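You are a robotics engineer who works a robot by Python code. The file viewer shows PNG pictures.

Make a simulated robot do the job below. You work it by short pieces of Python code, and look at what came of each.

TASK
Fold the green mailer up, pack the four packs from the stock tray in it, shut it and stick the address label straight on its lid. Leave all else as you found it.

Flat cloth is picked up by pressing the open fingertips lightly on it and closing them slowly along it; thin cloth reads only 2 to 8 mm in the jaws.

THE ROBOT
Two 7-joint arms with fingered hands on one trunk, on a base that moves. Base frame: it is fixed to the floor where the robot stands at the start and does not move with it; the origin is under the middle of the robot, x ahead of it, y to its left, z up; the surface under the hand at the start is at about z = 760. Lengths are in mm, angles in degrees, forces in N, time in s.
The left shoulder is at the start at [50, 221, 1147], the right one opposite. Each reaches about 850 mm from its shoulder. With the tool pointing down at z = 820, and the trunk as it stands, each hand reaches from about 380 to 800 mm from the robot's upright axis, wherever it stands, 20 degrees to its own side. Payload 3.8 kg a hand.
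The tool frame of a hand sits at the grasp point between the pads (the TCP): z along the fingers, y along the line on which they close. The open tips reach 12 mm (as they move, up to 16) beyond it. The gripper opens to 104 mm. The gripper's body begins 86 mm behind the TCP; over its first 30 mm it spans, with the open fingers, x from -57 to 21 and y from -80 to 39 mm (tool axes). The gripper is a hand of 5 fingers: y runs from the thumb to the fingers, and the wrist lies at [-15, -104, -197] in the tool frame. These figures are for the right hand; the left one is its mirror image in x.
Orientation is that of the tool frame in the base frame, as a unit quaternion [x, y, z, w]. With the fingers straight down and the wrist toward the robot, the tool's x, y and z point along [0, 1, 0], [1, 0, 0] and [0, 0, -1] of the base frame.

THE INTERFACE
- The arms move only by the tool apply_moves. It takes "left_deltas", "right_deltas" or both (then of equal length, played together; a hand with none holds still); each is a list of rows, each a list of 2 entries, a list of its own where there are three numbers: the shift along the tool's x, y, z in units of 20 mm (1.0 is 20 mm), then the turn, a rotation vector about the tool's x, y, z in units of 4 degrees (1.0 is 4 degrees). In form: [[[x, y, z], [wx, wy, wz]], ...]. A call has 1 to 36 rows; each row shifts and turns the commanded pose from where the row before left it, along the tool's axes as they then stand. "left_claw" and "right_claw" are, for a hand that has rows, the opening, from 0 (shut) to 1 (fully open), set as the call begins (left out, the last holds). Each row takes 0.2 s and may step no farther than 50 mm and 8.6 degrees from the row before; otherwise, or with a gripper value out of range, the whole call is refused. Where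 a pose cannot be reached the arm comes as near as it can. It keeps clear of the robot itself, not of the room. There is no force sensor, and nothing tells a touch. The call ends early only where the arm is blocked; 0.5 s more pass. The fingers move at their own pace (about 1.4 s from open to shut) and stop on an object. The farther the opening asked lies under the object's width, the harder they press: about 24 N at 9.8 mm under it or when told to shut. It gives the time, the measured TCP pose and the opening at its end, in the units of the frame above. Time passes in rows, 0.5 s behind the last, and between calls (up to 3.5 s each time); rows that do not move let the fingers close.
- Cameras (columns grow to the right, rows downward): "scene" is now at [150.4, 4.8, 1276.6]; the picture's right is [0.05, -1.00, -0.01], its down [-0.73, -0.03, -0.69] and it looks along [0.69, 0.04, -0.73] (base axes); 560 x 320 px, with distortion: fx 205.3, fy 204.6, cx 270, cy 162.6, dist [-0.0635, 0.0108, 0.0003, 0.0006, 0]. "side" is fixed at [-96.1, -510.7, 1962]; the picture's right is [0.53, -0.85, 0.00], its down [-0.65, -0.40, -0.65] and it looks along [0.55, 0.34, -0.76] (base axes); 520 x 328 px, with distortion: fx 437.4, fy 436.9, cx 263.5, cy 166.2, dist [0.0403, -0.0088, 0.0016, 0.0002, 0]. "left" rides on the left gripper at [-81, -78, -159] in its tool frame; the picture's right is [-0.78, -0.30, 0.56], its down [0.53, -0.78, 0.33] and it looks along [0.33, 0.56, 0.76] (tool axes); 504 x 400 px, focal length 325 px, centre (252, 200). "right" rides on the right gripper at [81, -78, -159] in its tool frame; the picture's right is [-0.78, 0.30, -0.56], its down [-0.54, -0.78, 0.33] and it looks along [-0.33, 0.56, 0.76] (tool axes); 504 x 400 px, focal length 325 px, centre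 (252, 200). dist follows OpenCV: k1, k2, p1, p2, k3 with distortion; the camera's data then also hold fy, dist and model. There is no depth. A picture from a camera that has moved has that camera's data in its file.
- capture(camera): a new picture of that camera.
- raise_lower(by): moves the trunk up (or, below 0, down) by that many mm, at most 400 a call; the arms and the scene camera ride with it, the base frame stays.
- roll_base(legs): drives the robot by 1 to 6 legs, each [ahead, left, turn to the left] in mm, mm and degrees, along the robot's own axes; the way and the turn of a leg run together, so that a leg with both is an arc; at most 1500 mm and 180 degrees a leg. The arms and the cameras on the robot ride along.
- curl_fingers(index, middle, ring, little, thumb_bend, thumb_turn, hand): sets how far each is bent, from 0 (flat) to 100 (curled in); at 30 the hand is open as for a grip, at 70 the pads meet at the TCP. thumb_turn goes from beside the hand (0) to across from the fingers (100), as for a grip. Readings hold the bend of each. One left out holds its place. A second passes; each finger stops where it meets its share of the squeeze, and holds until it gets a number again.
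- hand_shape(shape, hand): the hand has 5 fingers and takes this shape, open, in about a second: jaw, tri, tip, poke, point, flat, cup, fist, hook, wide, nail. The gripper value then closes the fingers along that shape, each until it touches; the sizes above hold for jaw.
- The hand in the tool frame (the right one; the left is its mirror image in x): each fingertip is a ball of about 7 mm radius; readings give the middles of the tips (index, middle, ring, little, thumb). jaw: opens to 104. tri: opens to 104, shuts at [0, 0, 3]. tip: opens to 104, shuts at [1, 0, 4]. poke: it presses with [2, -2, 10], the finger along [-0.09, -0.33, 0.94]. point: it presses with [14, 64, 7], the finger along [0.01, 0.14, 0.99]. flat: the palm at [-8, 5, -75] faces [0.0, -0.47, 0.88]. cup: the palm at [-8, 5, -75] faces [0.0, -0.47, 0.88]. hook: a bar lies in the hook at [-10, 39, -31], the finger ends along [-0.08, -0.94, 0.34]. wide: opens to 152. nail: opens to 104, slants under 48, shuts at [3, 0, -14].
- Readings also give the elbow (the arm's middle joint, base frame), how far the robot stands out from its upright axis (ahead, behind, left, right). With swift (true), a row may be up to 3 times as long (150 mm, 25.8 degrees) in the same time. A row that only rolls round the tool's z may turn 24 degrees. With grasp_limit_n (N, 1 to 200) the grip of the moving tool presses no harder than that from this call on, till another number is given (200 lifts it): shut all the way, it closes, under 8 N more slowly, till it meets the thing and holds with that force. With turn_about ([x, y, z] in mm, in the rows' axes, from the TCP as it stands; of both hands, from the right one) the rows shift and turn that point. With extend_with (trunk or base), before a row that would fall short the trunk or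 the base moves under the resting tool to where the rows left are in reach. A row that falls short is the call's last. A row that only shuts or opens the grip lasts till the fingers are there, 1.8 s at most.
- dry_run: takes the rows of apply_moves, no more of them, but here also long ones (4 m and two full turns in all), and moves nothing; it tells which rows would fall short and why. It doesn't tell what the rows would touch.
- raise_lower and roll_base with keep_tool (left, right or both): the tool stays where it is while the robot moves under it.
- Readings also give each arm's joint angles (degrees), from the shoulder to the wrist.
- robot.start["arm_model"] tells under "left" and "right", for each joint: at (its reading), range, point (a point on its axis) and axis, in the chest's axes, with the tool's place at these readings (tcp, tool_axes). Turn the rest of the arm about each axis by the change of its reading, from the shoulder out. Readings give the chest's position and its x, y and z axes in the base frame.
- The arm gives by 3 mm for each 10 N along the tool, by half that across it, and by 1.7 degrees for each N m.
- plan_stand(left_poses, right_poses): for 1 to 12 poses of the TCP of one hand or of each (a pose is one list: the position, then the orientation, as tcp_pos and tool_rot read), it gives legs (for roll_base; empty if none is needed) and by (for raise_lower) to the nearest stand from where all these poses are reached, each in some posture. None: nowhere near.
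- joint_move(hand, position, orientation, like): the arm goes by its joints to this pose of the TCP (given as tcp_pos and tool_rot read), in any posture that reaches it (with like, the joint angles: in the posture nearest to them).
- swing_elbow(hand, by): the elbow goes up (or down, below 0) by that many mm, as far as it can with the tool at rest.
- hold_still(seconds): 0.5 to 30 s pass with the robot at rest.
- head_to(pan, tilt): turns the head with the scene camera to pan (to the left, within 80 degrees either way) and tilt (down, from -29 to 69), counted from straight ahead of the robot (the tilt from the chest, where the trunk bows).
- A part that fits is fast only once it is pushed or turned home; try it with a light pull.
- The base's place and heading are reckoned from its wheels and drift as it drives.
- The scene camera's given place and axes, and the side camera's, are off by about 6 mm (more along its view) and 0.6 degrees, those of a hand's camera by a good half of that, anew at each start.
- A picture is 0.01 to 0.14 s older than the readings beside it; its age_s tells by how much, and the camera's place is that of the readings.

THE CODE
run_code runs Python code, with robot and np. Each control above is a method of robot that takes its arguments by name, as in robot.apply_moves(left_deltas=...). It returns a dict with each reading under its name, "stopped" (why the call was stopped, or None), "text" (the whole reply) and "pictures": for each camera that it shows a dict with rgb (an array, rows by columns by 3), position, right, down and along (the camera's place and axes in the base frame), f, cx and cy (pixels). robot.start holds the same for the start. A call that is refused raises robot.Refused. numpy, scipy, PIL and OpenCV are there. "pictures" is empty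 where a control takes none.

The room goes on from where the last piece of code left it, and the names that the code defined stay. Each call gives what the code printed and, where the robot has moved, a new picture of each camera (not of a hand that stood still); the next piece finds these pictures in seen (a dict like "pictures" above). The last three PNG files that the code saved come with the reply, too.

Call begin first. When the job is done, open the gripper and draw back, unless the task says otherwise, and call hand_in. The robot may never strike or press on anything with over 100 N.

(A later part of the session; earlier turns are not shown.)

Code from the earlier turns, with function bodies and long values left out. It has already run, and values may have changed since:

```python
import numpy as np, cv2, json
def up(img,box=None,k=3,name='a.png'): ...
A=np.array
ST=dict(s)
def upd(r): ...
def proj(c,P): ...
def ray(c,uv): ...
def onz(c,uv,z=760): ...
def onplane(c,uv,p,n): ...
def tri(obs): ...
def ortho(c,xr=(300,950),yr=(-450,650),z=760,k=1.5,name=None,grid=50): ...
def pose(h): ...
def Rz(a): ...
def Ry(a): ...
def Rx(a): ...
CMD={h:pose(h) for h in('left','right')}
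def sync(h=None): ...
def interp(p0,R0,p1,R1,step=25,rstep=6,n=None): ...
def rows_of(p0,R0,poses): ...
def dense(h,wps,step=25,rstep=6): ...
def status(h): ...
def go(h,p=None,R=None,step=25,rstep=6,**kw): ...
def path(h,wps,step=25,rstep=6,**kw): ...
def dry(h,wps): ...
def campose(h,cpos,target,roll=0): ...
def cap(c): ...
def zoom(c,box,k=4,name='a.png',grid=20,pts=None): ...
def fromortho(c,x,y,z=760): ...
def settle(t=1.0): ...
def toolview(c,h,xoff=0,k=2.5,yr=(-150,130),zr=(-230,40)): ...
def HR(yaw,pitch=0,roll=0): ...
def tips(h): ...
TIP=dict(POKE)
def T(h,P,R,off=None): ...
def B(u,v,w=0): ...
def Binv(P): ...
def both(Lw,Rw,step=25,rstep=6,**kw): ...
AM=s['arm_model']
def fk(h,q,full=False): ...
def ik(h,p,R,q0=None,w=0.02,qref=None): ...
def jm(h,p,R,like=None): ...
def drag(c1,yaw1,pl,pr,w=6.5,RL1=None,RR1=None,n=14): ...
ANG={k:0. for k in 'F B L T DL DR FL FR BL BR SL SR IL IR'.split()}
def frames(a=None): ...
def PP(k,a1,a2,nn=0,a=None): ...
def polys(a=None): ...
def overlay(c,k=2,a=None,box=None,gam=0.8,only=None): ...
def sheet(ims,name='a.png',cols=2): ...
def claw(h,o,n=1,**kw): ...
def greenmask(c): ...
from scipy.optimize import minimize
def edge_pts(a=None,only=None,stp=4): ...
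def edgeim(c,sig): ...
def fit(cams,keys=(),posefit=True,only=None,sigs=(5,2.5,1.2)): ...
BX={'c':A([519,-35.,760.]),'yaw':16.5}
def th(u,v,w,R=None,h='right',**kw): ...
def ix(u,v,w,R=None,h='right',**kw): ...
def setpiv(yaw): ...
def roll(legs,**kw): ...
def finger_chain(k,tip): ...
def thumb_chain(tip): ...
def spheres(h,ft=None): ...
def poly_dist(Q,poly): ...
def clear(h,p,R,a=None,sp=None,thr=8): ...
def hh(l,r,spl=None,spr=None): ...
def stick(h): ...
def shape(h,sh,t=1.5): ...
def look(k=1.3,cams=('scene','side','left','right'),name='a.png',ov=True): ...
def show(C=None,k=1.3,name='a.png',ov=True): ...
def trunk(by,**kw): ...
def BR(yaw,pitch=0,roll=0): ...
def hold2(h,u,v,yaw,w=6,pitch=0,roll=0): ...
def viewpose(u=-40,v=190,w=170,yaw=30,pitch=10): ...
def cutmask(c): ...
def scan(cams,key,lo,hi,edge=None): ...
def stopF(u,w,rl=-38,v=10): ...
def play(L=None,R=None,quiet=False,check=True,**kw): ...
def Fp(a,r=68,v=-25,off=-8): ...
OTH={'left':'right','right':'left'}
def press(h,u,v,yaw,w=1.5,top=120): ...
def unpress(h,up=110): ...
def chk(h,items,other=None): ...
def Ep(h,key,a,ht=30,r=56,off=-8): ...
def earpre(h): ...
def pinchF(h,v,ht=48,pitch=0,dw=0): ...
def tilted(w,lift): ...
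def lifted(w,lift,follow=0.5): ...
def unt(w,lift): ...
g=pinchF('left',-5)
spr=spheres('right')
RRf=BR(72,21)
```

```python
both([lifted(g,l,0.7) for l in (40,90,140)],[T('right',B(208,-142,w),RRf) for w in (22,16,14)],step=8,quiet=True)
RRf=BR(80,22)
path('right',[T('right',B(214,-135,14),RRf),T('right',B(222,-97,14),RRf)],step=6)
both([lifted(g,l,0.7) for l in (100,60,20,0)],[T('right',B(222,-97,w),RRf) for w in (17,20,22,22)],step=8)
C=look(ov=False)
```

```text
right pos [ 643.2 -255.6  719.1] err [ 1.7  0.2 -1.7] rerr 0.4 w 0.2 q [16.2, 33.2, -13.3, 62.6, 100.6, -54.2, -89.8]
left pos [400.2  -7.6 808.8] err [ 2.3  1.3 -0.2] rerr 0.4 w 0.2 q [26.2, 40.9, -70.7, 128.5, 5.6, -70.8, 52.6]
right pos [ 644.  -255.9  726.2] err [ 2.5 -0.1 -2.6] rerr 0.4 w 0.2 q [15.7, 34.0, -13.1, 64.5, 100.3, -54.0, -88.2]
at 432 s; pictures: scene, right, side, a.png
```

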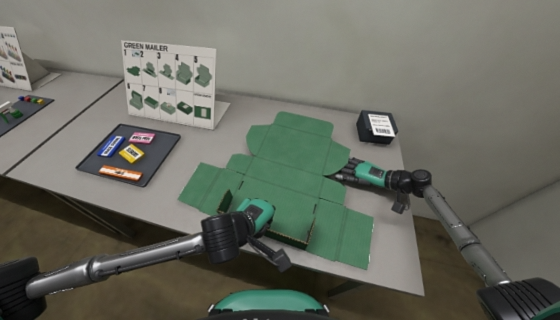

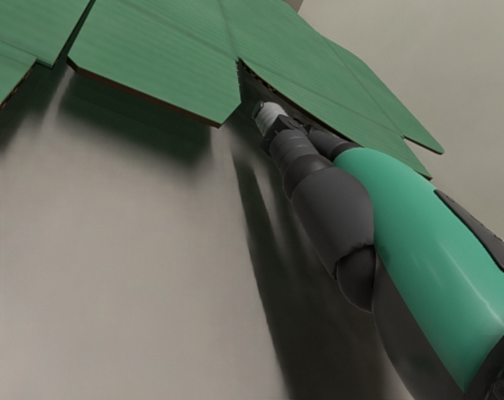

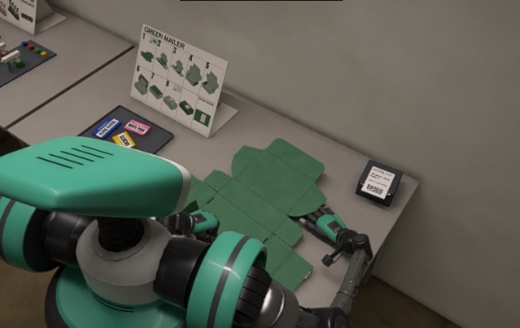

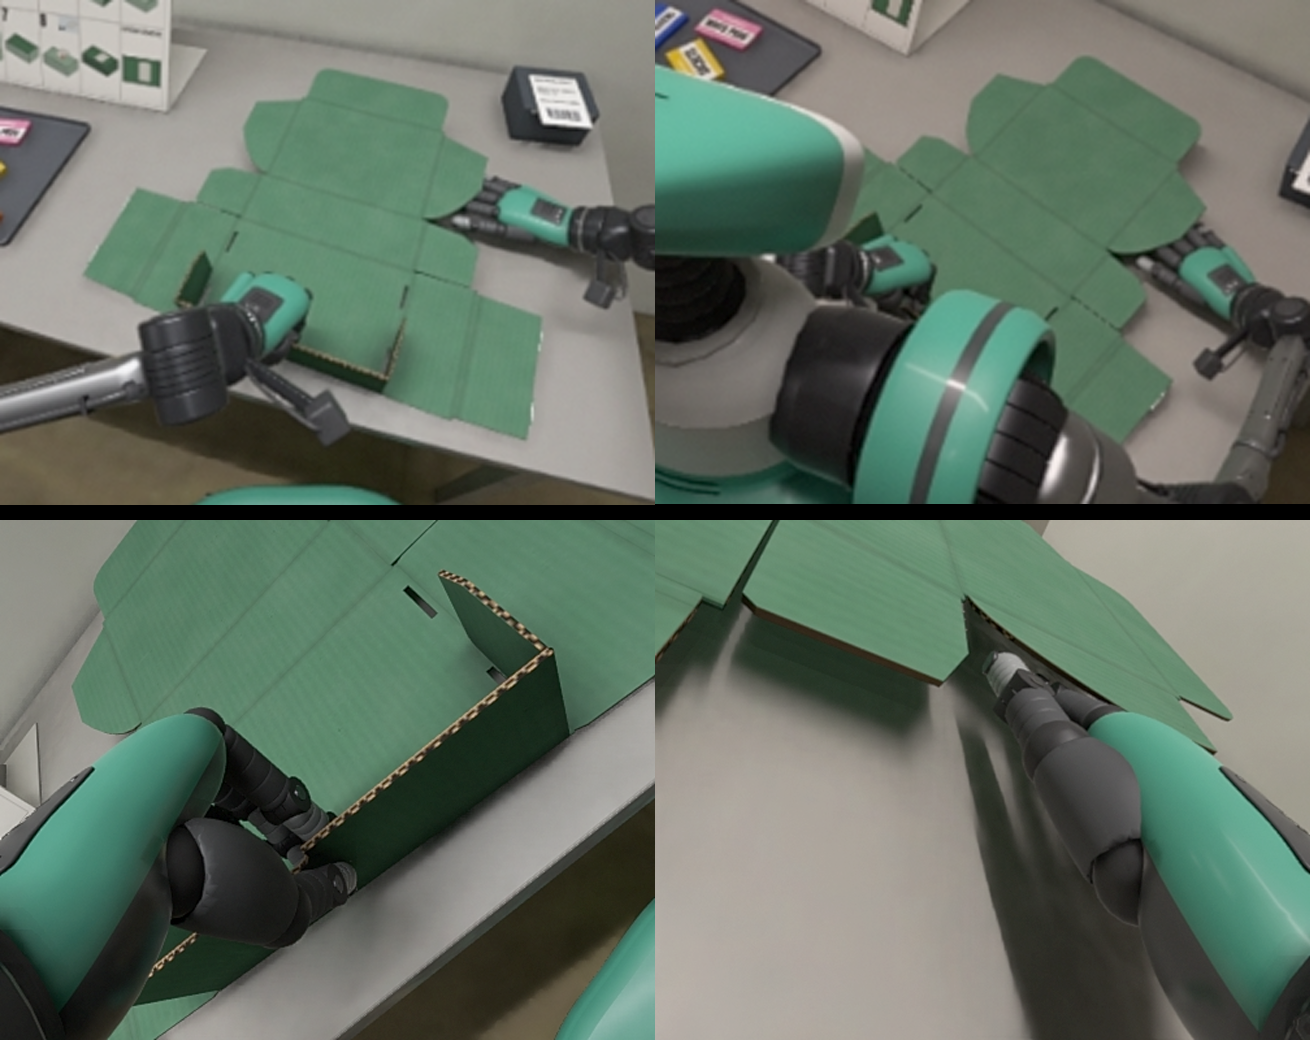

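```python
claw('left',0.4); settle(0.3)
go('left',CMD['left'][0]+A([0,0,75]),quiet=True)
claw('left',1.0,grasp_limit_n=200); settle(0.5)
BX['yaw']=-9.5; BX['c']=A([481,-17,760.])
chk('left',[(w,hold2('left',-5,-15,-78,w),{'B':15}) for w in (125,1)])
path('left',[hold2('left',-5,-15,-78,125),hold2('left',-5,-15,-78,35)],quiet=True); go('left',*hold2('left',-5,-15,-78,1.5),step=4); print(Binv(tips('left'))[[0,1,2,4]].round(1).tolist())
ANG['B']=15; C=look()
FLO=['floor','s0','s1','s2','s3','SR','IR','SL','IL']
fit([C['left'],C['right'],C['scene']],[],only=FLO); fit([C['right'],C['scene'],C['side']],['B','L','DR'],posefit=False,only=['B','BL','BR','L','T','DL','DR']); show(); print(Binv(tips('right')).round())
```

```text
Traceback (most recent call last):
  File "code63", line 2, in <module>
    claw('left',0.4); settle(0.3)
                      ~~~~~~^^^^^
  File "code13", line 4, in settle
    def settle(t=1.0): return upd(robot.hold_still(seconds=t))
                                  ~~~~~~~~~~~~~~~~^^^^^^^^^^^
Refused: 0.3 is not a number from 0.5 to 30
at 434 s; pictures: scene, left, side
```

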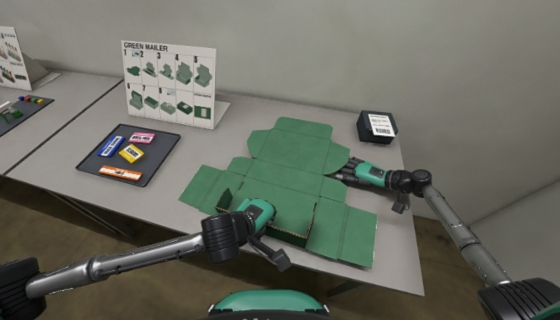

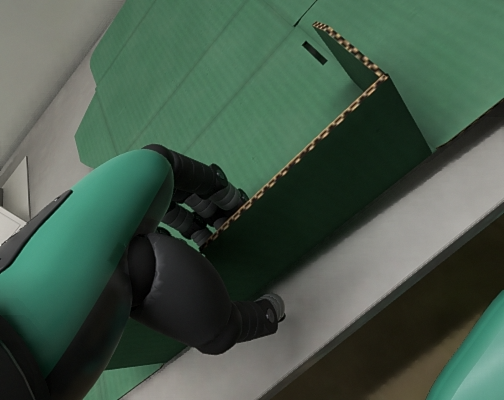

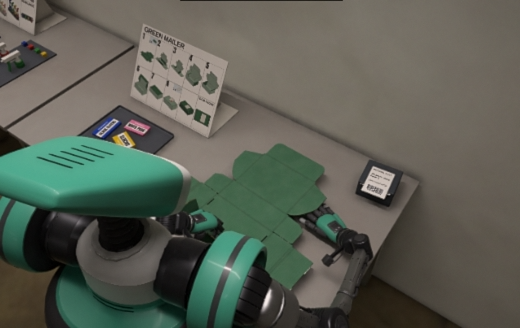

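```python
go('left',CMD['left'][0]+A([0,0,80]),quiet=True)
claw('left',1.0,grasp_limit_n=200); settle(0.5)
BX['yaw']=-9; BX['c']=A([482,-14,760.])
chk('left',[(w,hold2('left',-5,-15,-78,w),{'B':15}) for w in (130,1)])
path('left',[hold2('left',-5,-15,-78,130),hold2('left',-5,-15,-78,40)],quiet=True); go('left',*hold2('left',-5,-15,-78,1.5),step=4); print(Binv(tips('left'))[[0,1,2,4]].round(1).tolist())
ANG['B']=15; C=look()
FLO=['floor','s0','s1','s2','s3','SR','IR','SL','IL']
fit([C['left'],C['right'],C['scene']],[],only=FLO); fit([C['right'],C['scene'],C['side']],['B','L','DR'],posefit=False,only=['B','BL','BR','L','T','DL','DR']); show(); print(Binv(tips('right')).round())
```

```text
130 {} (178, 'ring3', 'thumb3')  [ 41  27 -50 105  71 -79 -42] 
1 {'floor': ('thumb3', -7.7), 'table': ('index3', -7.5)} (136, 'little2', 'thumb3') {'DR': ('middle2', -7.9)} [ 34  24 -55  90  67 -67 -56] 
left pos [477.2 -28.5 772.3] err [ 2.5 -0.5  8. ] rerr 1.8 w 102.3 q [46.2, 29.6, -71.4, 89.8, 79.8, -55.5, -53.9]
[[2.5, -69.3, 9.6], [19.9, -69.9, 10.8], [36.1, -67.7, 14.0], [-15.2, 43.7, 10.2]]
fit [481.5 -13.2 760. ] -9.79 {}
fit [481.5 -13.2 760. ] -9.79 {'B': 8.3, 'L': 7.0, 'DR': 20.1}
[[ 211. -131.   23.]
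 [ 234. -125.   25.]
 [ 253. -141.   25.]
 [ 267. -171.   30.]
 [ 169. -165.   32.]]
at 444 s; pictures: scene, left, side, a.png
```

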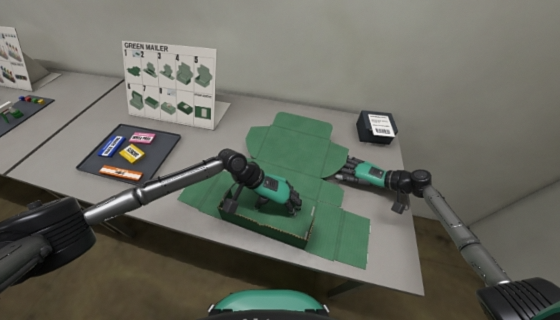

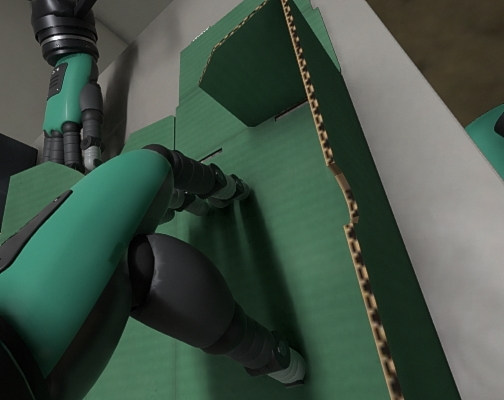

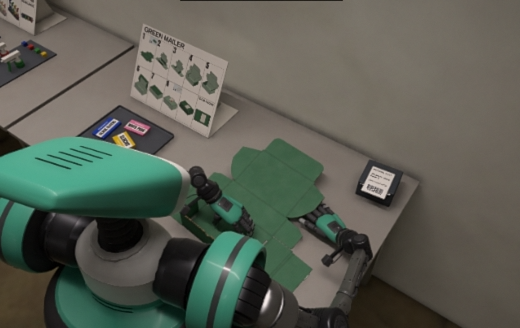

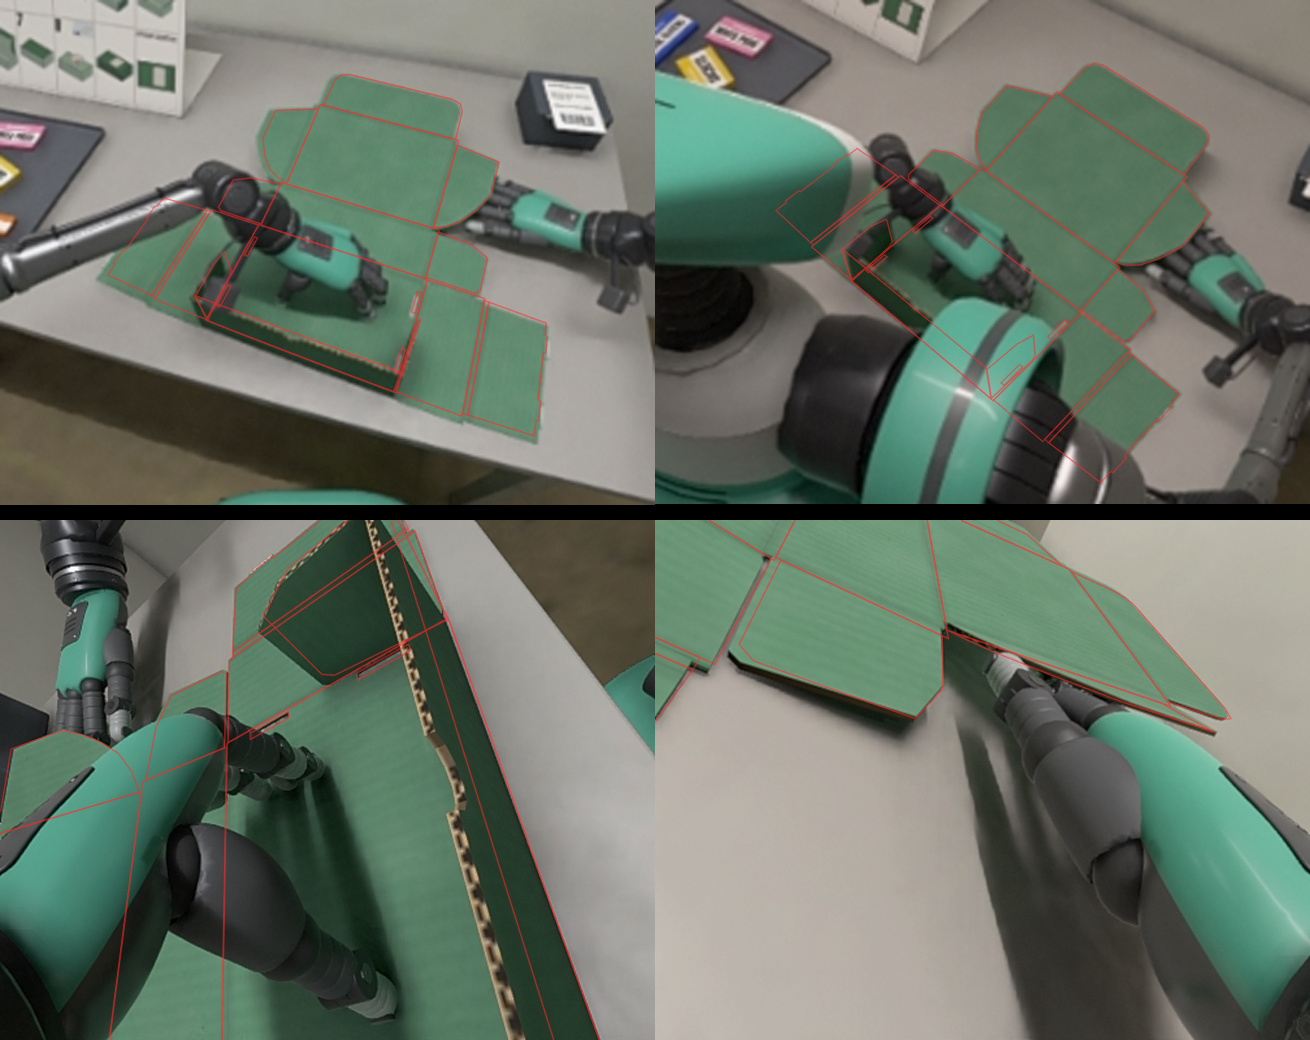

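```python
def Bang(a): return {'B':a,'L':min(0.75*a,16),'DR':np.interp(a,[8,30],[20,0])}
def Bp(a):
    an=Bang(a); P=PP('L',np.interp(a,[8,35],[-128,-98]),np.interp(a,[8,50],[54,32]),np.interp(a,[8,25],[0,-9]),an)
    return T('right',P,BR(np.interp(a,[8,35],[74,85]),np.interp(a,[8,32],[22,38]),-np.interp(a,[8,20,45,70],[0,18,48,65])))
chk('right',[(a,Bp(a),Bang(a)) for a in (8,14,20,28,36,45,55,70,78)])
```

```text
8 {'L': ('middle3', -1.7), 'DR': ('index3', -7.6)} (133, 'little2', 'thumb3')  [ 15  34 -13  66 100 -53 -87] 
14 {'L': ('middle3', -4.2), 'DR': ('middle1', -8.9)} (126, 'little2', 'thumb3')  [ 13  32 -10  68 102 -52 -98] 
20 {'L': ('index3', -5.2), 'DR': ('middle1', -8.9)} (119, 'little2', 'thumb3')  [  12   30   -7   68  105  -53 -111] 
28 {'BR': ('thumb3', 7.2), 'L': ('index3', -6.8), 'DR': ('middle1', -8.8)} (112, 'little2', 'thumb3')  [  14   27   -4   64  108  -58 -127] 
36 {'BR': ('thumb3', 3.3), 'L': ('index2', -8.0), 'DR': ('middle1', -8.9)} (104, 'little2', 'thumb3')  [  14   25   -3   65  110  -61 -137] 
45 {'BR': ('thumb3', -1.1), 'L': ('index2', -7.7), 'DR': ('middle1', -8.9)} (96, 'little1', 'thumb3')  [   9   24    1   73  109  -59 -145] 
55 {'BR': ('thumb3', -2.6), 'L': ('index2', -7.9), 'DR': ('little1', -8.9)} (86, 'little1', 'index3')  [   4   23    3   81  108  -58 -149] 
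70 {'BR': ('thumb3', -0.2), 'L': ('index2', -8.2), 'DR': ('middle1', -8.7)} (70, 'little1', 'index3')  [  -3   22    6   90  108  -56 -157] 
78 {'BR': ('thumb3', 3.7), 'L': ('index2', -7.7), 'DR': ('index2', -7.9)} (62, 'little1', 'index3') {'floor': ('middle3', -7.9), 'table': ('index3', -7.0)} [  -6   21    7   94  107  -55 -156]
at 444 s; pictures: none, as the robot has not moved
```

```python
def Bp(a):
    an=Bang(a); P=PP('L',np.interp(a,[8,35],[-128,-98]),np.interp(a,[8,50],[54,38]),np.interp(a,[8,25],[0,-11]),an)
    return T('right',P,BR(np.interp(a,[8,35],[74,95]),np.interp(a,[8,32],[22,41]),-np.interp(a,[8,20,45,70],[0,20,52,72])))
chk('right',[(a,Bp(a),Bang(a)) for a in (8,14,20,28,36,45,55,70,78)])
```

```text
8 {'L': ('middle3', -1.7), 'DR': ('index3', -7.6)} (133, 'little2', 'thumb3')  [ 15  34 -13  66 100 -53 -87] 
14 {'L': ('middle3', -4.2), 'DR': ('middle1', -8.3)} (129, 'little2', 'thumb3')  [  16   32  -10   64  103  -55 -102] 
20 {'L': ('index3', -4.3), 'DR': ('little1', -8.8)} (126, 'little2', 'thumb3')  [  18   29   -8   60  106  -60 -119] 
28 {'L': ('index3', -3.8), 'DR': ('index1', -8.9), 'table': ('cam', 7.8)} (123, 'little2', 'thumb3')  [  27   25   -7   46  110  -71 -138] 
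36 {'L': ('index2', -4.3), 'DR': ('little1', -7.1), 'table': ('cam', -1.2)} (116, 'little1', 'index3')  [  33   23   -7   38  110  -78 -151] 
45 {'L': ('index2', -4.3), 'DR': ('little1', -8.5), 'table': ('cam', 0.8)} (103, 'little1', 'index3')  [  24   24   -4   53  111  -75 -156] 
55 {'L': ('index2', -4.1), 'DR': ('little1', -6.9), 'table': ('cam', 7.2)} (91, 'little1', 'index3')  [  18   22    3   64  107  -75 -159] 
70 {'L': ('index2', -3.9), 'DR': ('index1', -4.9)} (75, 'little1', 'index3')  [  10   14   13   77   99  -78 -165] 
78 {'BR': ('thumb3', 6.5), 'L': ('index2', -3.3), 'DR': ('index1', -4.0)} (67, 'little1', 'index3') {'floor': ('middle3', -7.9), 'table': ('index3', -7.0)} [   8   11   17   82   96  -81 -163]
at 444 s; pictures: none, as the robot has not moved
```

```python
def Bp(a):
    an=Bang(a); P=PP('L',np.interp(a,[8,35],[-128,-100]),np.interp(a,[8,50],[54,42]),np.interp(a,[8,25],[0,-10]),an)
    return T('right',P,BR(np.interp(a,[8,35],[74,88]),np.interp(a,[8,32],[22,34]),-np.interp(a,[8,20,36],[0,16,32])))
chk('right',[(a,Bp(a),Bang(a)) for a in (20,28,36)])
path('right',[Bp(a) for a in range(8,37,4)],step=8)
ANG.update(Bang(36)); C=look()
```

```text
20 {'L': ('index3', -4.3), 'DR': ('middle1', -8.8)} (123, 'little2', 'thumb3')  [  14   31   -9   68  103  -54 -107] 
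28 {'L': ('index3', -5.8), 'DR': ('middle1', -9.0)} (118, 'little2', 'thumb3')  [  16   29   -7   65  106  -59 -120] 
36 {'L': ('index2', -7.6), 'DR': ('little1', -8.9)} (110, 'little1', 'thumb3') {'floor': ('middle3', -7.9), 'table': ('index3', -7.0)} [  16   28   -6   66  107  -61 -128] 
right pos [ 674.7 -214.8  784.7] err [ 1.5  1.2 -0.4] rerr 0.2 w 0.2 q [16.6, 28.3, -6.7, 65.1, 108.2, -60.8, -128.9]
at 448 s; pictures: scene, right, side, a.png
```

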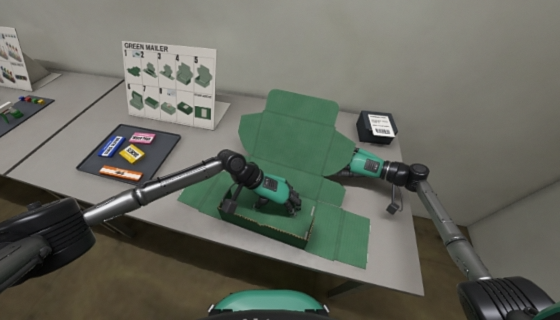

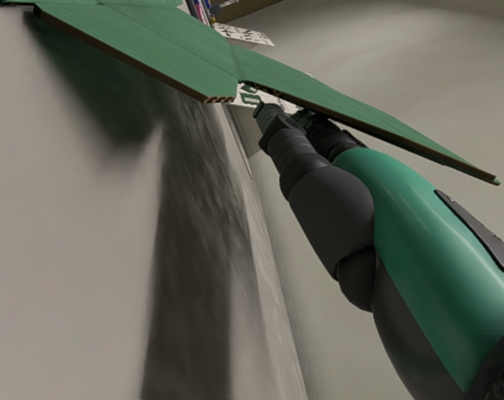

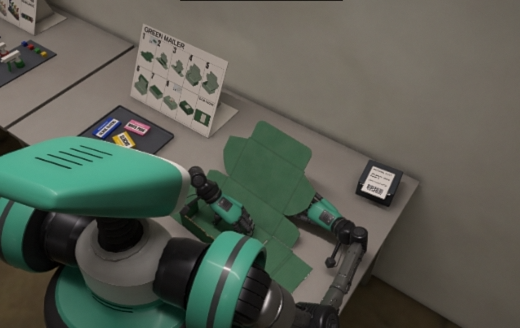

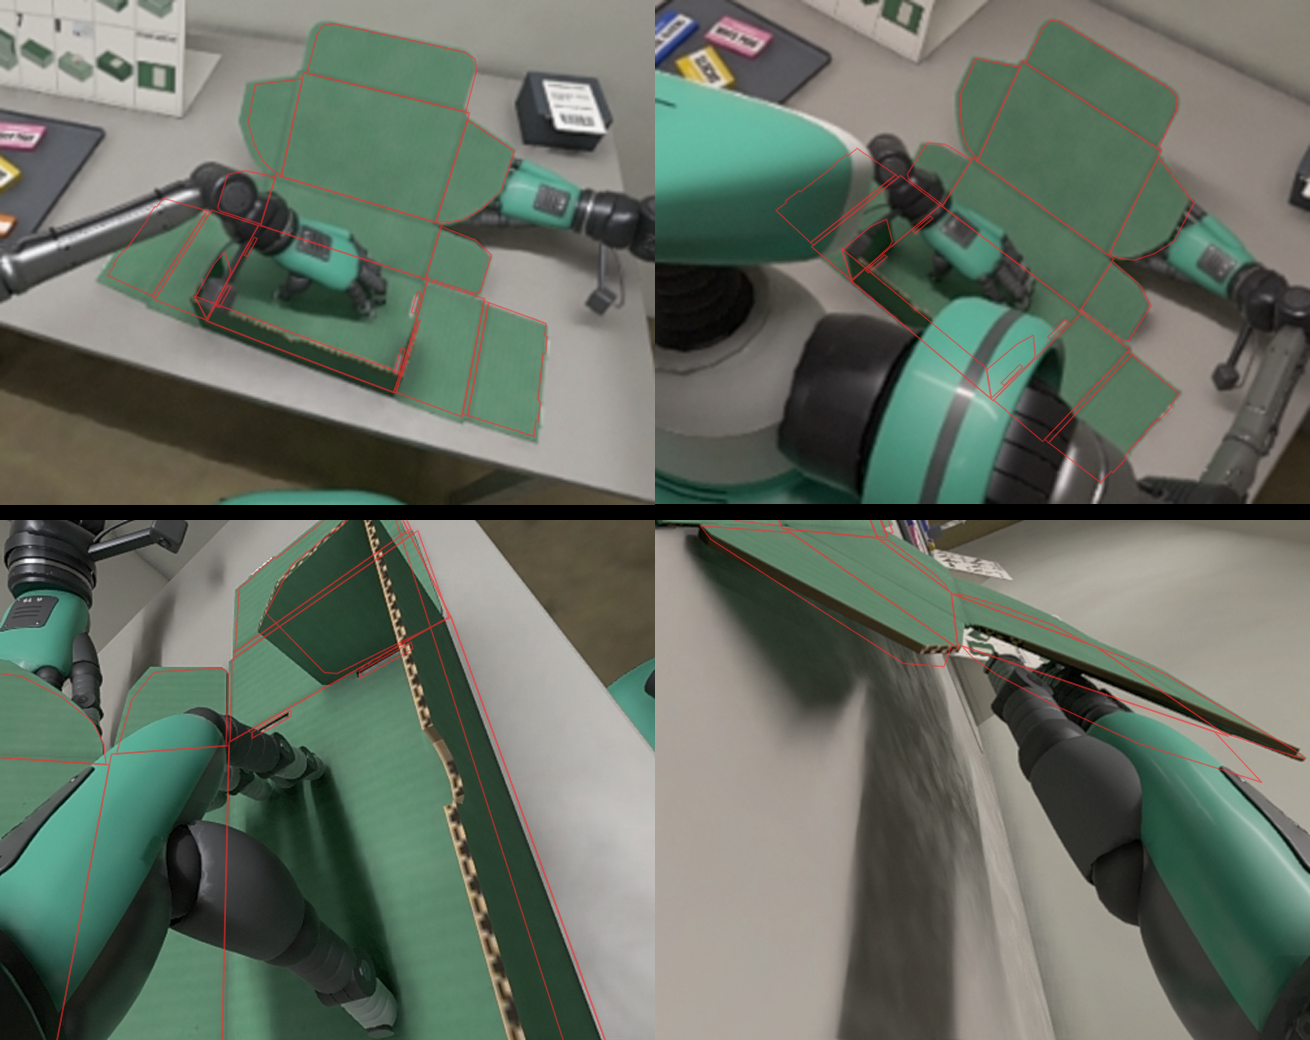

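```python
go('right',*Bp(42),step=8,quiet=True)
upd(robot.curl_fingers(middle=100,ring=100,little=100,thumb_bend=100,thumb_turn=60,hand='right')); r=settle(2); print(r['right_bend'],r['right_fingertips']); TIP['right']=A(r['right_fingertips'][0])
def Bang(a): return {'B':a,'L':np.interp(a,[40,70],[16,10]),'DR':np.interp(a,[40,60],[5,0])}
def Bp(a):
    an=Bang(a); P=PP('L',-95,np.interp(a,[42,70],[42,18]),-9,an)
    return T('right',P,BR(np.interp(a,[42,60],[90,95]),np.interp(a,[42,60],[36,38]),-np.interp(a,[42,70],[36,55])))
chk('right',[(a,Bp(a),Bang(a)) for a in (44,52,60,70,78)])
```

```text
[0.0, 84.0, 85.0, 84.0, 83.0, 42.0] [[11.5, 97.2, -25.7], [-8.1, -20.6, -23.1], [-24.4, -20.3, -30.5], [-37.7, -17.0, -33.0], [41.5, 51.5, -44.1]]
44 {'BR': ('thumb3', 7.8), 'L': ('index2', -5.1), 'DR': ('index1', -6.8)} (105, 'little1', 'index3')  [  18   27   -6   63  110  -64 -136] 
52 {'BR': ('thumb3', 5.1), 'L': ('index2', -4.0), 'DR': ('index1', -5.4)} (92, 'little1', 'index3')  [  16   27   -5   65  110  -66 -142] 
60 {'BR': ('thumb3', 5.4), 'L': ('index2', -2.9), 'DR': ('index1', -3.9)} (79, 'little1', 'index3')  [  15   26   -3   66  110  -69 -148] 
70 {'BR': ('thumb3', 6.0), 'L': ('index2', -2.7), 'DR': ('index1', -3.6), 'table': ('cam', 6.5)} (64, 'little1', 'index3')  [  10   25   -1   72  110  -67 -153] 
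78 {'BR': ('thumb3', 1.6), 'L': ('index2', -2.1), 'DR': ('index1', -2.6)} (56, 'little1', 'index3') {'floor': ('middle3', -7.5), 'table': ('middle3', -6.5)} [   7   25    0   77  110  -66 -152]
at 452 s; pictures: scene, right, side
```

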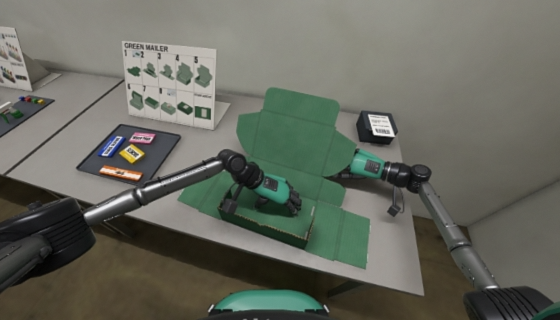

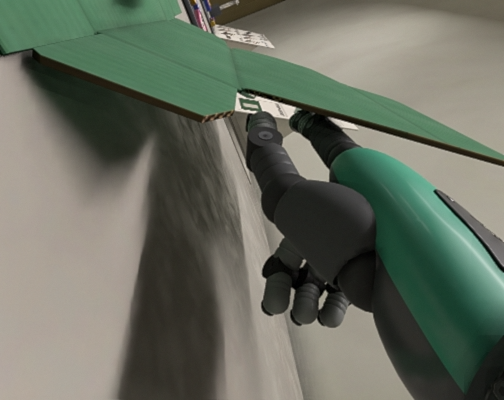

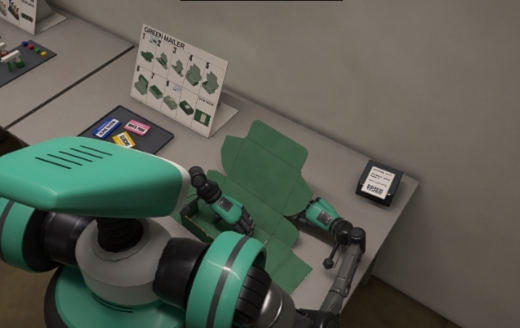

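```python
upd(robot.curl_fingers(middle=100,ring=100,little=100,thumb_bend=100,thumb_turn=90,hand='right')); r=settle(2.5); print(r['right_bend'],r['right_fingertips']); TIP['right']=A(r['right_fingertips'][0])
def Bp(a):
    an=Bang(a); P=PP('L',-95,np.interp(a,[42,70],[42,18]),-9,an)
    return T('right',P,BR(np.interp(a,[42,60],[90,95]),np.interp(a,[42,60],[36,38]),-np.interp(a,[42,70],[36,48])))
chk('right',[(a,Bp(a),Bang(a)) for a in (44,52,60,70,78)])
path('right',[Bp(a) for a in range(44,77,4)],step=8)
ANG.update(Bang(76)); C=look()
```

```text
[0.0, 100.0, 100.0, 100.0, 100.0, 89.0] [[11.5, 97.2, -25.7], [-8.3, -7.2, -56.9], [-25.6, -9.0, -61.9], [-42.0, -10.9, -66.5], [14.7, 35.5, -34.2]]
44 {'L': ('index2', -5.1), 'DR': ('index1', -6.8)} (105, 'little1', 'index3')  [  18   27   -6   63  109  -64 -136] 
52 {'L': ('index2', -3.8), 'DR': ('index1', -5.1)} (92, 'little1', 'index3')  [  17   27   -6   65  110  -66 -140] 
60 {'L': ('index2', -2.5), 'DR': ('index1', -3.4)} (79, 'little1', 'index3')  [  16   27   -5   66  111  -69 -143] 
70 {'L': ('index2', -2.2), 'DR': ('index1', -2.8)} (64, 'little1', 'index3')  [  11   26   -3   71  111  -67 -147] 
78 {'L': ('index2', -1.6), 'DR': ('index1', -1.7)} (56, 'little1', 'index3') {'floor': ('thumb3', -7.7), 'table': ('middle3', -7.0)} [   8   27   -3   76  111  -66 -145] 
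right pos [ 637.1 -189.6  807. ] err [ 1.8  2.  -2.3] rerr 0.2 w 46.8 q [9.2, 27.5, -3.9, 74.5, 111.8, -65.5, -145.7]
at 459 s; pictures: scene, right, left, side, a.png
```

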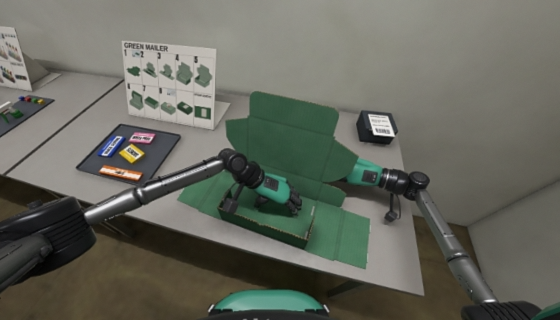

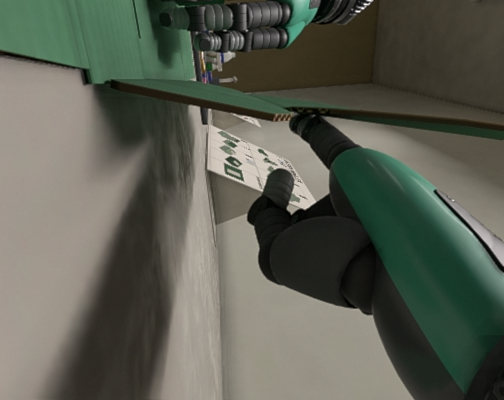

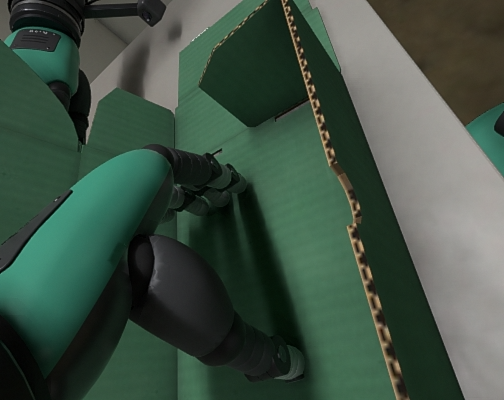

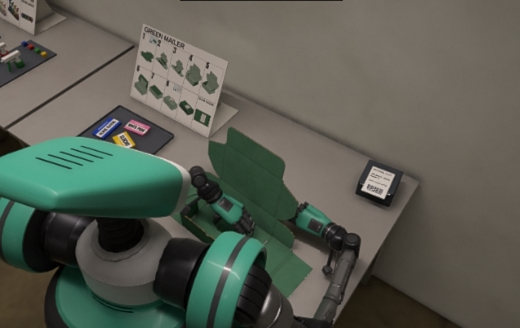

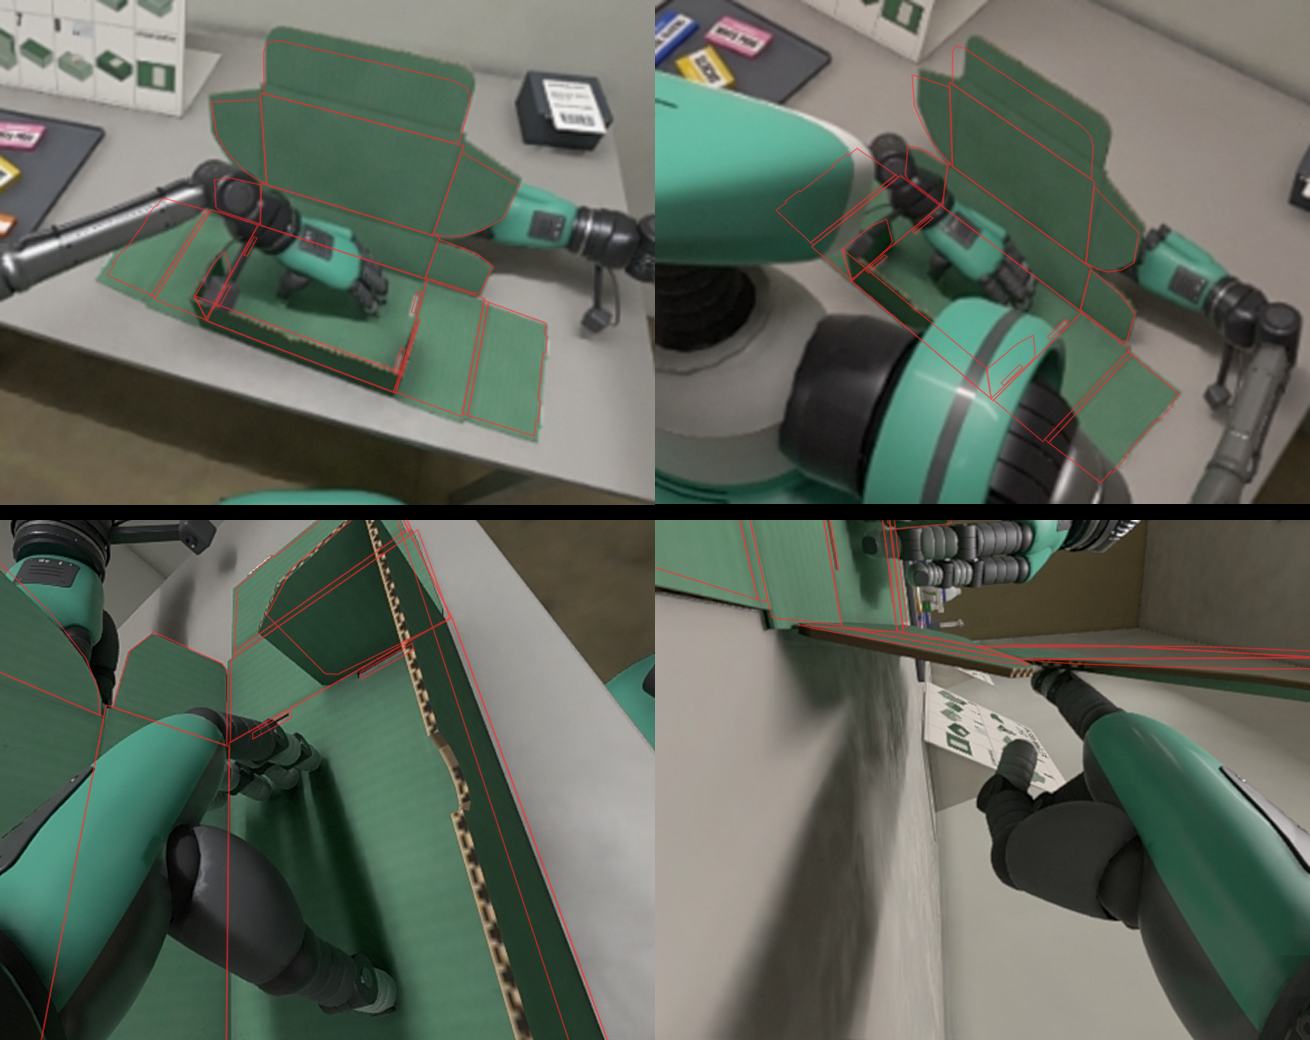

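```python
spl=spheres('left'); ftl=A(ST['left_fingertips']); MID=(ftl[0]+ftl[4])/2; print(ftl)
def lean(u,v,w,rl,yaw=-90):
    return T('left',B(u,v,w),BR(yaw,0.5,rl)*Rz(-3),MID)
res=[]
for rl in (20,26,32,38):
  for u in (-25,-15,-5,5):
    w=lean(u,-35,9.5,rl); c1=clear('left',*w,{'B':122,'L':3,'DR':0},spl,6); c1.pop('floor',0); c1.pop('table',0)
    Lm=next((L for L in range(5,-40,-2) if not any(k in ('L','DL','T') and v[1]<0 for k,v in clear('left',*w,{'B':122,'L':L,'DR':0},spl,6).items())),None)
    c1={k:v for k,v in c1.items() if k not in('L','DL','T')}
    print(rl,u,c1,'lid free at',Lm,ik('left',*w)[0].round(),Binv(w[0]+w[1].apply(ftl))[[0,4]].round().tolist())
```

```text
[[ -6.1  58.9   2.1]
 [ 11.   59.9   4.3]
 [ 26.9  59.4   0.3]
 [ 42.4  57.  -19. ]
 [ -0.9 -57.7   2.8]]
20 -25 {} lid free at -7 [ 41.  37. -74. 104.  65. -43. -60.] [[-25.0, -93.0, 10.0], [-25.0, 23.0, 9.0]]
20 -15 {} lid free at -9 [ 42.  35. -74. 102.  66. -44. -61.] [[-15.0, -93.0, 10.0], [-15.0, 23.0, 9.0]]
20 -5 {'B': ('little2', 3.6)} lid free at -15 [ 42.  34. -74. 100.  68. -44. -62.] [[-5.0, -93.0, 10.0], [-5.0, 23.0, 9.0]]
20 5 {'B': ('little2', -5.4)} lid free at None [ 43.  33. -74.  98.  69. -44. -63.] [[5.0, -93.0, 10.0], [5.0, 23.0, 9.0]]
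26 -25 {'F': ('thumb1', 4.2)} lid free at -1 [ 38.  39. -74. 107.  59. -38. -60.] [[-25.0, -93.0, 10.0], [-25.0, 23.0, 9.0]]
26 -15 {} lid free at -3 [ 39.  38. -74. 105.  61. -38. -61.] [[-15.0, -93.0, 10.0], [-15.0, 23.0, 9.0]]
26 -5 {} lid free at -5 [ 40.  36. -74. 103.  62. -39. -62.] [[-5.0, -93.0, 10.0], [-5.0, 23.0, 9.0]]
26 5 {'B': ('little2', -1.4)} lid free at None [ 41.  35. -74. 101.  64. -39. -64.] [[5.0, -93.0, 10.0], [5.0, 23.0, 9.0]]
32 -25 {'F': ('thumb1', -5.2)} lid free at 5 [ 34.  40. -73. 109.  53. -33. -61.] [[-25.0, -93.0, 10.0], [-25.0, 23.0, 9.0]]
32 -15 {'F': ('thumb1', 3.1)} lid free at 3 [ 35.  39. -73. 107.  55. -33. -62.] [[-15.0, -93.0, 10.0], [-15.0, 23.0, 9.0]]
32 -5 {} lid free at 1 [ 36.  38. -73. 105.  56. -34. -63.] [[-5.0, -93.0, 10.0], [-5.0, 23.0, 9.0]]
32 5 {'B': ('little2', 2.4)} lid free at -5 [ 38.  37. -73. 104.  58. -34. -64.] [[5.0, -93.0, 10.0], [5.0, 23.0, 9.0]]
38 -25 {'F': ('thumb1', -14.2)} lid free at 5 [ 29.  41. -71. 111.  47. -29. -63.] [[-25.0, -93.0, 10.0], [-25.0, 23.0, 9.0]]
38 -15 {'F': ('thumb1', -6.7)} lid free at 5 [ 30.  40. -71. 109.  49. -29. -64.] [[-15.0, -93.0, 10.0], [-15.0, 23.0, 9.0]]
38 -5 {'F': ('thumb1', 1.1)} lid free at 5 [ 32.  39. -71. 107.  50. -29. -64.] [[-5.0, -93.0, 10.0], [-5.0, 23.0, 9.0]]
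38 5 {'B': ('little3', 5.3)} lid free at 3 [ 34.  38. -72. 105.  52. -29. -65.] [[5.0, -93.0, 10.0], [5.0, 23.0, 9.0]]
at 459 s; pictures: none, as the robot has not moved
```

```python
def dists(h,p,R,fr,sp,skip=('index3',)):
    P,r,nm=sp; m=A([n not in skip for n in nm]); W=p+R.apply(P[m]); r=r[m]; Q=Binv(W); best=np.full(len(W),1e3)
    for k,(o,e1,e2,n,poly) in fr.items():
        D=Q-o; best=np.minimum(best,np.hypot(poly_dist(np.stack([D@e1,D@e2],1),poly),D@n)-r-1)
    on=(W[:,0]>320+0.062*W[:,1])&(W[:,1]>-460)
    best=np.minimum(best,np.where(on,W[:,2]-760-r,1e3))
    want=np.clip(0.12*np.linalg.norm(P[m]-TIP[h],axis=1)-1,0,22)
    return np.maximum(0,want-best)
def optR(h,P,a,x0,w0=0.15,other=None,q0=None,skip=('index3',),off=None):
    fr=frames(a); sp=spheres(h); so=spheres(OTH[h]); x0=A(x0,float); rg=A(AM[h]['range'])
    def f(x):
        w=T(h,P,BR(*x),off); c=dists(h,*w,fr,sp,skip).max()**2+(w0*np.linalg.norm(x-x0))**2
        if other is not None: c+=max(0,25-(hh(w,other,sp,so) if h=='left' else hh(other,w,so,sp))[0])**2
        return c
    x=minimize(f,x0,method='Nelder-Mead',options=dict(initial_simplex=np.vstack([x0,x0+8*np.eye(3)]),xatol=0.5,fatol=0.2,maxfev=120)).x
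    return x
x=[95,36,-45]; HOLD=lean(-18,-35,9.5,27)
for a in (48,60,75,90,105,122):
    an={'B':a,'L':0,'DR':0}; P=PP('B',-62,68,-8,an); x=optR('right',P,an,[95,32,-40]); w=T('right',P,BR(*x)); q,e=ik('right',*w)
    print(a,x.round(),clear('right',*w,an),hh(HOLD,w),q.round(),round(e))
```

```text
48 [124.  27. -32.] {'B': ('index2', -0.6), 'L': ('index2', -0.6), 'table': ('thumb2', 7.1)} (107, 'little3', 'index3') [  54.   15.  -24.   11.   98.  -86. -155.] 9
60 [112.  31. -30.] {'B': ('index2', 0.1), 'L': ('index2', 0.5)} (97, 'little3', 'index3') [  34.   22.  -17.   43.  102.  -80. -139.] 0
75 [106.  32. -33.] {'B': ('index2', 0.8), 'L': ('index2', 1.5), 'DR': ('index1', 7.6)} (82, 'little3', 'index2') [  21.   26.  -14.   62.  105.  -71. -134.] 0
90 [102.  32. -36.] {'B': ('index2', 1.4), 'L': ('index2', 2.2), 'DR': ('index1', 7.2)} (65, 'little3', 'index2') [  12.   28.  -11.   74.  106.  -64. -132.] 0
105 [ 99.  31. -38.] {'B': ('index2', 1.9), 'L': ('index2', 2.8), 'DR': ('index1', 6.7)} (48, 'little3', 'index2') [   4.   29.   -9.   84.  104.  -58. -131.] 0
122 [100.  28. -39.] {'B': ('index3', 2.0), 'BR': ('thumb3', 7.8), 'L': ('index2', 4.3)} (28, 'little3', 'index2') [  -1.   29.   -9.   90.  102.  -54. -130.] 0
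at 459 s; pictures: none, as the robot has not moved
```

```python
print(clear('right',*Bp(34),Bang(34)))
path('right',[Bp(a) for a in range(72,33,-4)]+[Bp(34)],step=8,quiet=True)
p,R=CMD['left']; path('left',[(p+A([0,0,22]),R)],step=5,quiet=True)
path('left',[lean(-18,-35,22,27)],quiet=True); go('left',*lean(-18,-35,10,27),step=4); print(Binv(tips('left')).round(1)[[0,1,4]].tolist())
go('left',*lean(-18,-35,2,27),step=3); print(Binv(tips('left')).round(1)[[0,1,4]].tolist(),ST['left_fingertips'])
ANG.update({'B':42,'L':0,'DR':0}); C=look(); fit([C['left'],C['scene']],[],only=FLO); fit([C['right'],C['scene'],C['side']],['B','L'],posefit=False,only=['B','BL','BR','L','T','DL','DR']); show()
```

```text
{'L': ('index2', -4.2), 'DR': ('index1', -6.2)}
left pos [461.3 -44.  773. ] err [ 1.4  0.1 -0.7] rerr 0.1 w 98.2 q [38.8, 38.4, -74.9, 106.0, 59.8, -36.7, -60.9]
[[-16.7, -93.0, 10.3], [-0.8, -91.8, 16.5], [-17.1, 26.2, 10.4]]
left pos [461.1 -46.1 771. ] err [ 1.2 -2.   5.3] rerr 0.5 w 98.2 q [38.6, 38.3, -75.0, 105.5, 60.3, -36.1, -61.7]
[[-15.1, -93.9, 7.4], [-0.9, -93.9, 14.8], [-15.4, 25.3, 9.0]] [[-5.1, 57.7, 3.9], [10.9, 58.6, 3.8], [26.9, 59.4, 0.3], [42.4, 57.0, -19.0], [1.4, -61.3, 0.4]]
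fit [481.7 -13.7 760. ] -9.09 {}
fit [481.7 -13.7 760. ] -9.09 {'B': 42.3, 'L': 1.5}
at 469 s; pictures: scene, right, left, side, a.png
```

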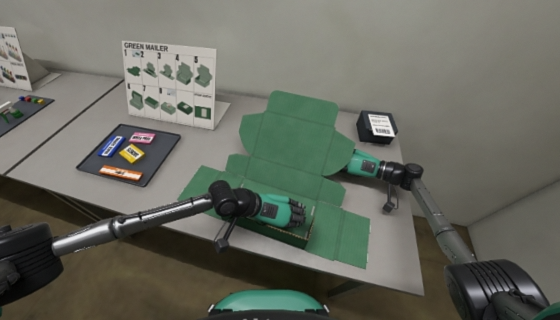

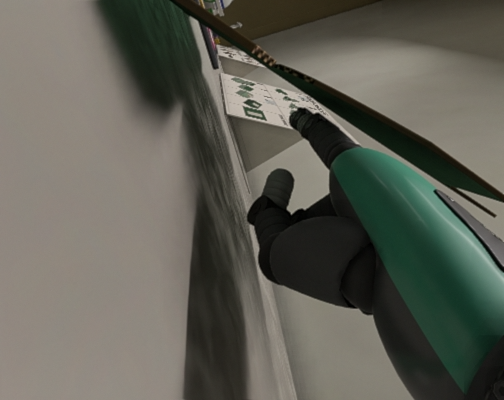

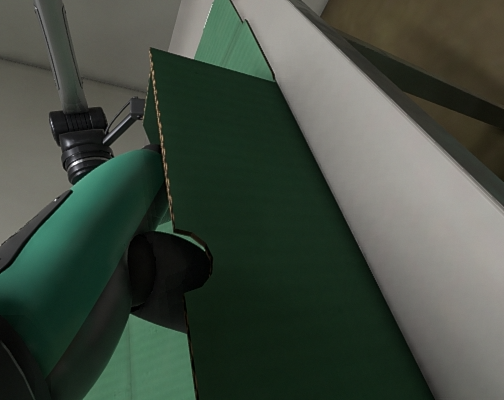

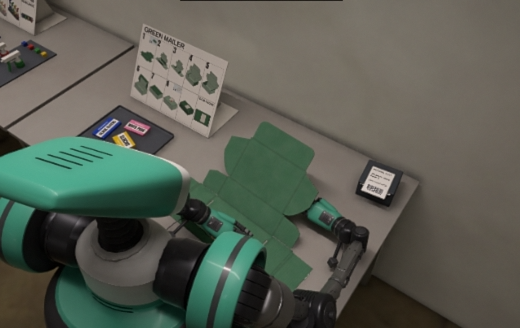

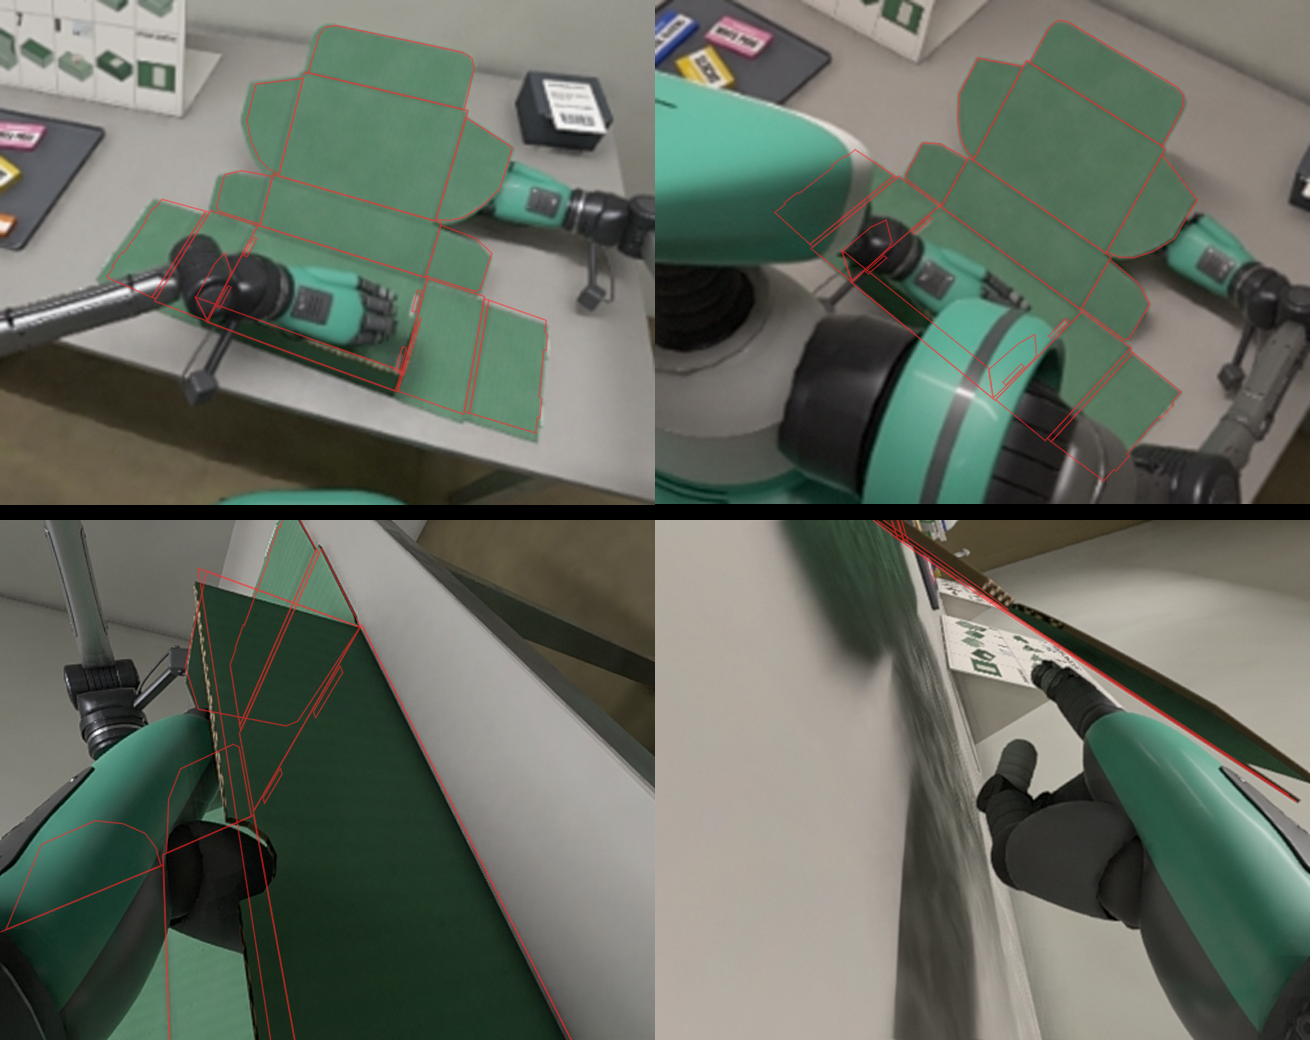

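```python
BX['yaw']=-9.4
go('left',*lean(-18,-35,-1,27),step=3); print(Binv(tips('left')).round(1)[[0,1,4]].tolist())
def Bp2(a):
    d=np.interp(a,[42,62,78],[105,80,69]); v=np.interp(a,[42,62],[-90,-62])
    P=PP('B',v,d,-8.5,{'B':a})
    return T('right',P,BR(np.interp(a,[42,60,75,105],[96,106,106,100]),np.interp(a,[42,75,122],[35,32,28]),np.interp(a,[42,75,122],[-34,-33,-39])))
path('right',[Bp2(a) for a in range(42,107,4)],step=8)
ANG.update({'B':105,'L':0}); C=look(); status('left')
```

```text
left pos [461.1 -47.2 769.7] err [ 0.8 -2.4  7. ] rerr 1.4 w 97.9 q [38.5, 38.2, -75.0, 105.2, 60.9, -35.3, -62.3]
[[-16.0, -94.5, 7.4], [-1.4, -94.4, 14.4], [-17.1, 25.7, 7.6]]
right pos [ 592.2 -157.9  778.9] err [-0.1 -0.1 -1.7] rerr 0.6 w 47.1 q [4.6, 29.1, -9.9, 84.0, 102.9, -57.8, -128.2]
left pos [461.1 -47.9 771.2] err [ 0.8 -3.1  8.5] rerr 1.7 w 99.0 q [38.5, 38.2, -75.0, 105.2, 61.5, -35.0, -62.6]
at 475 s; pictures: scene, right, left, side, a.png
```

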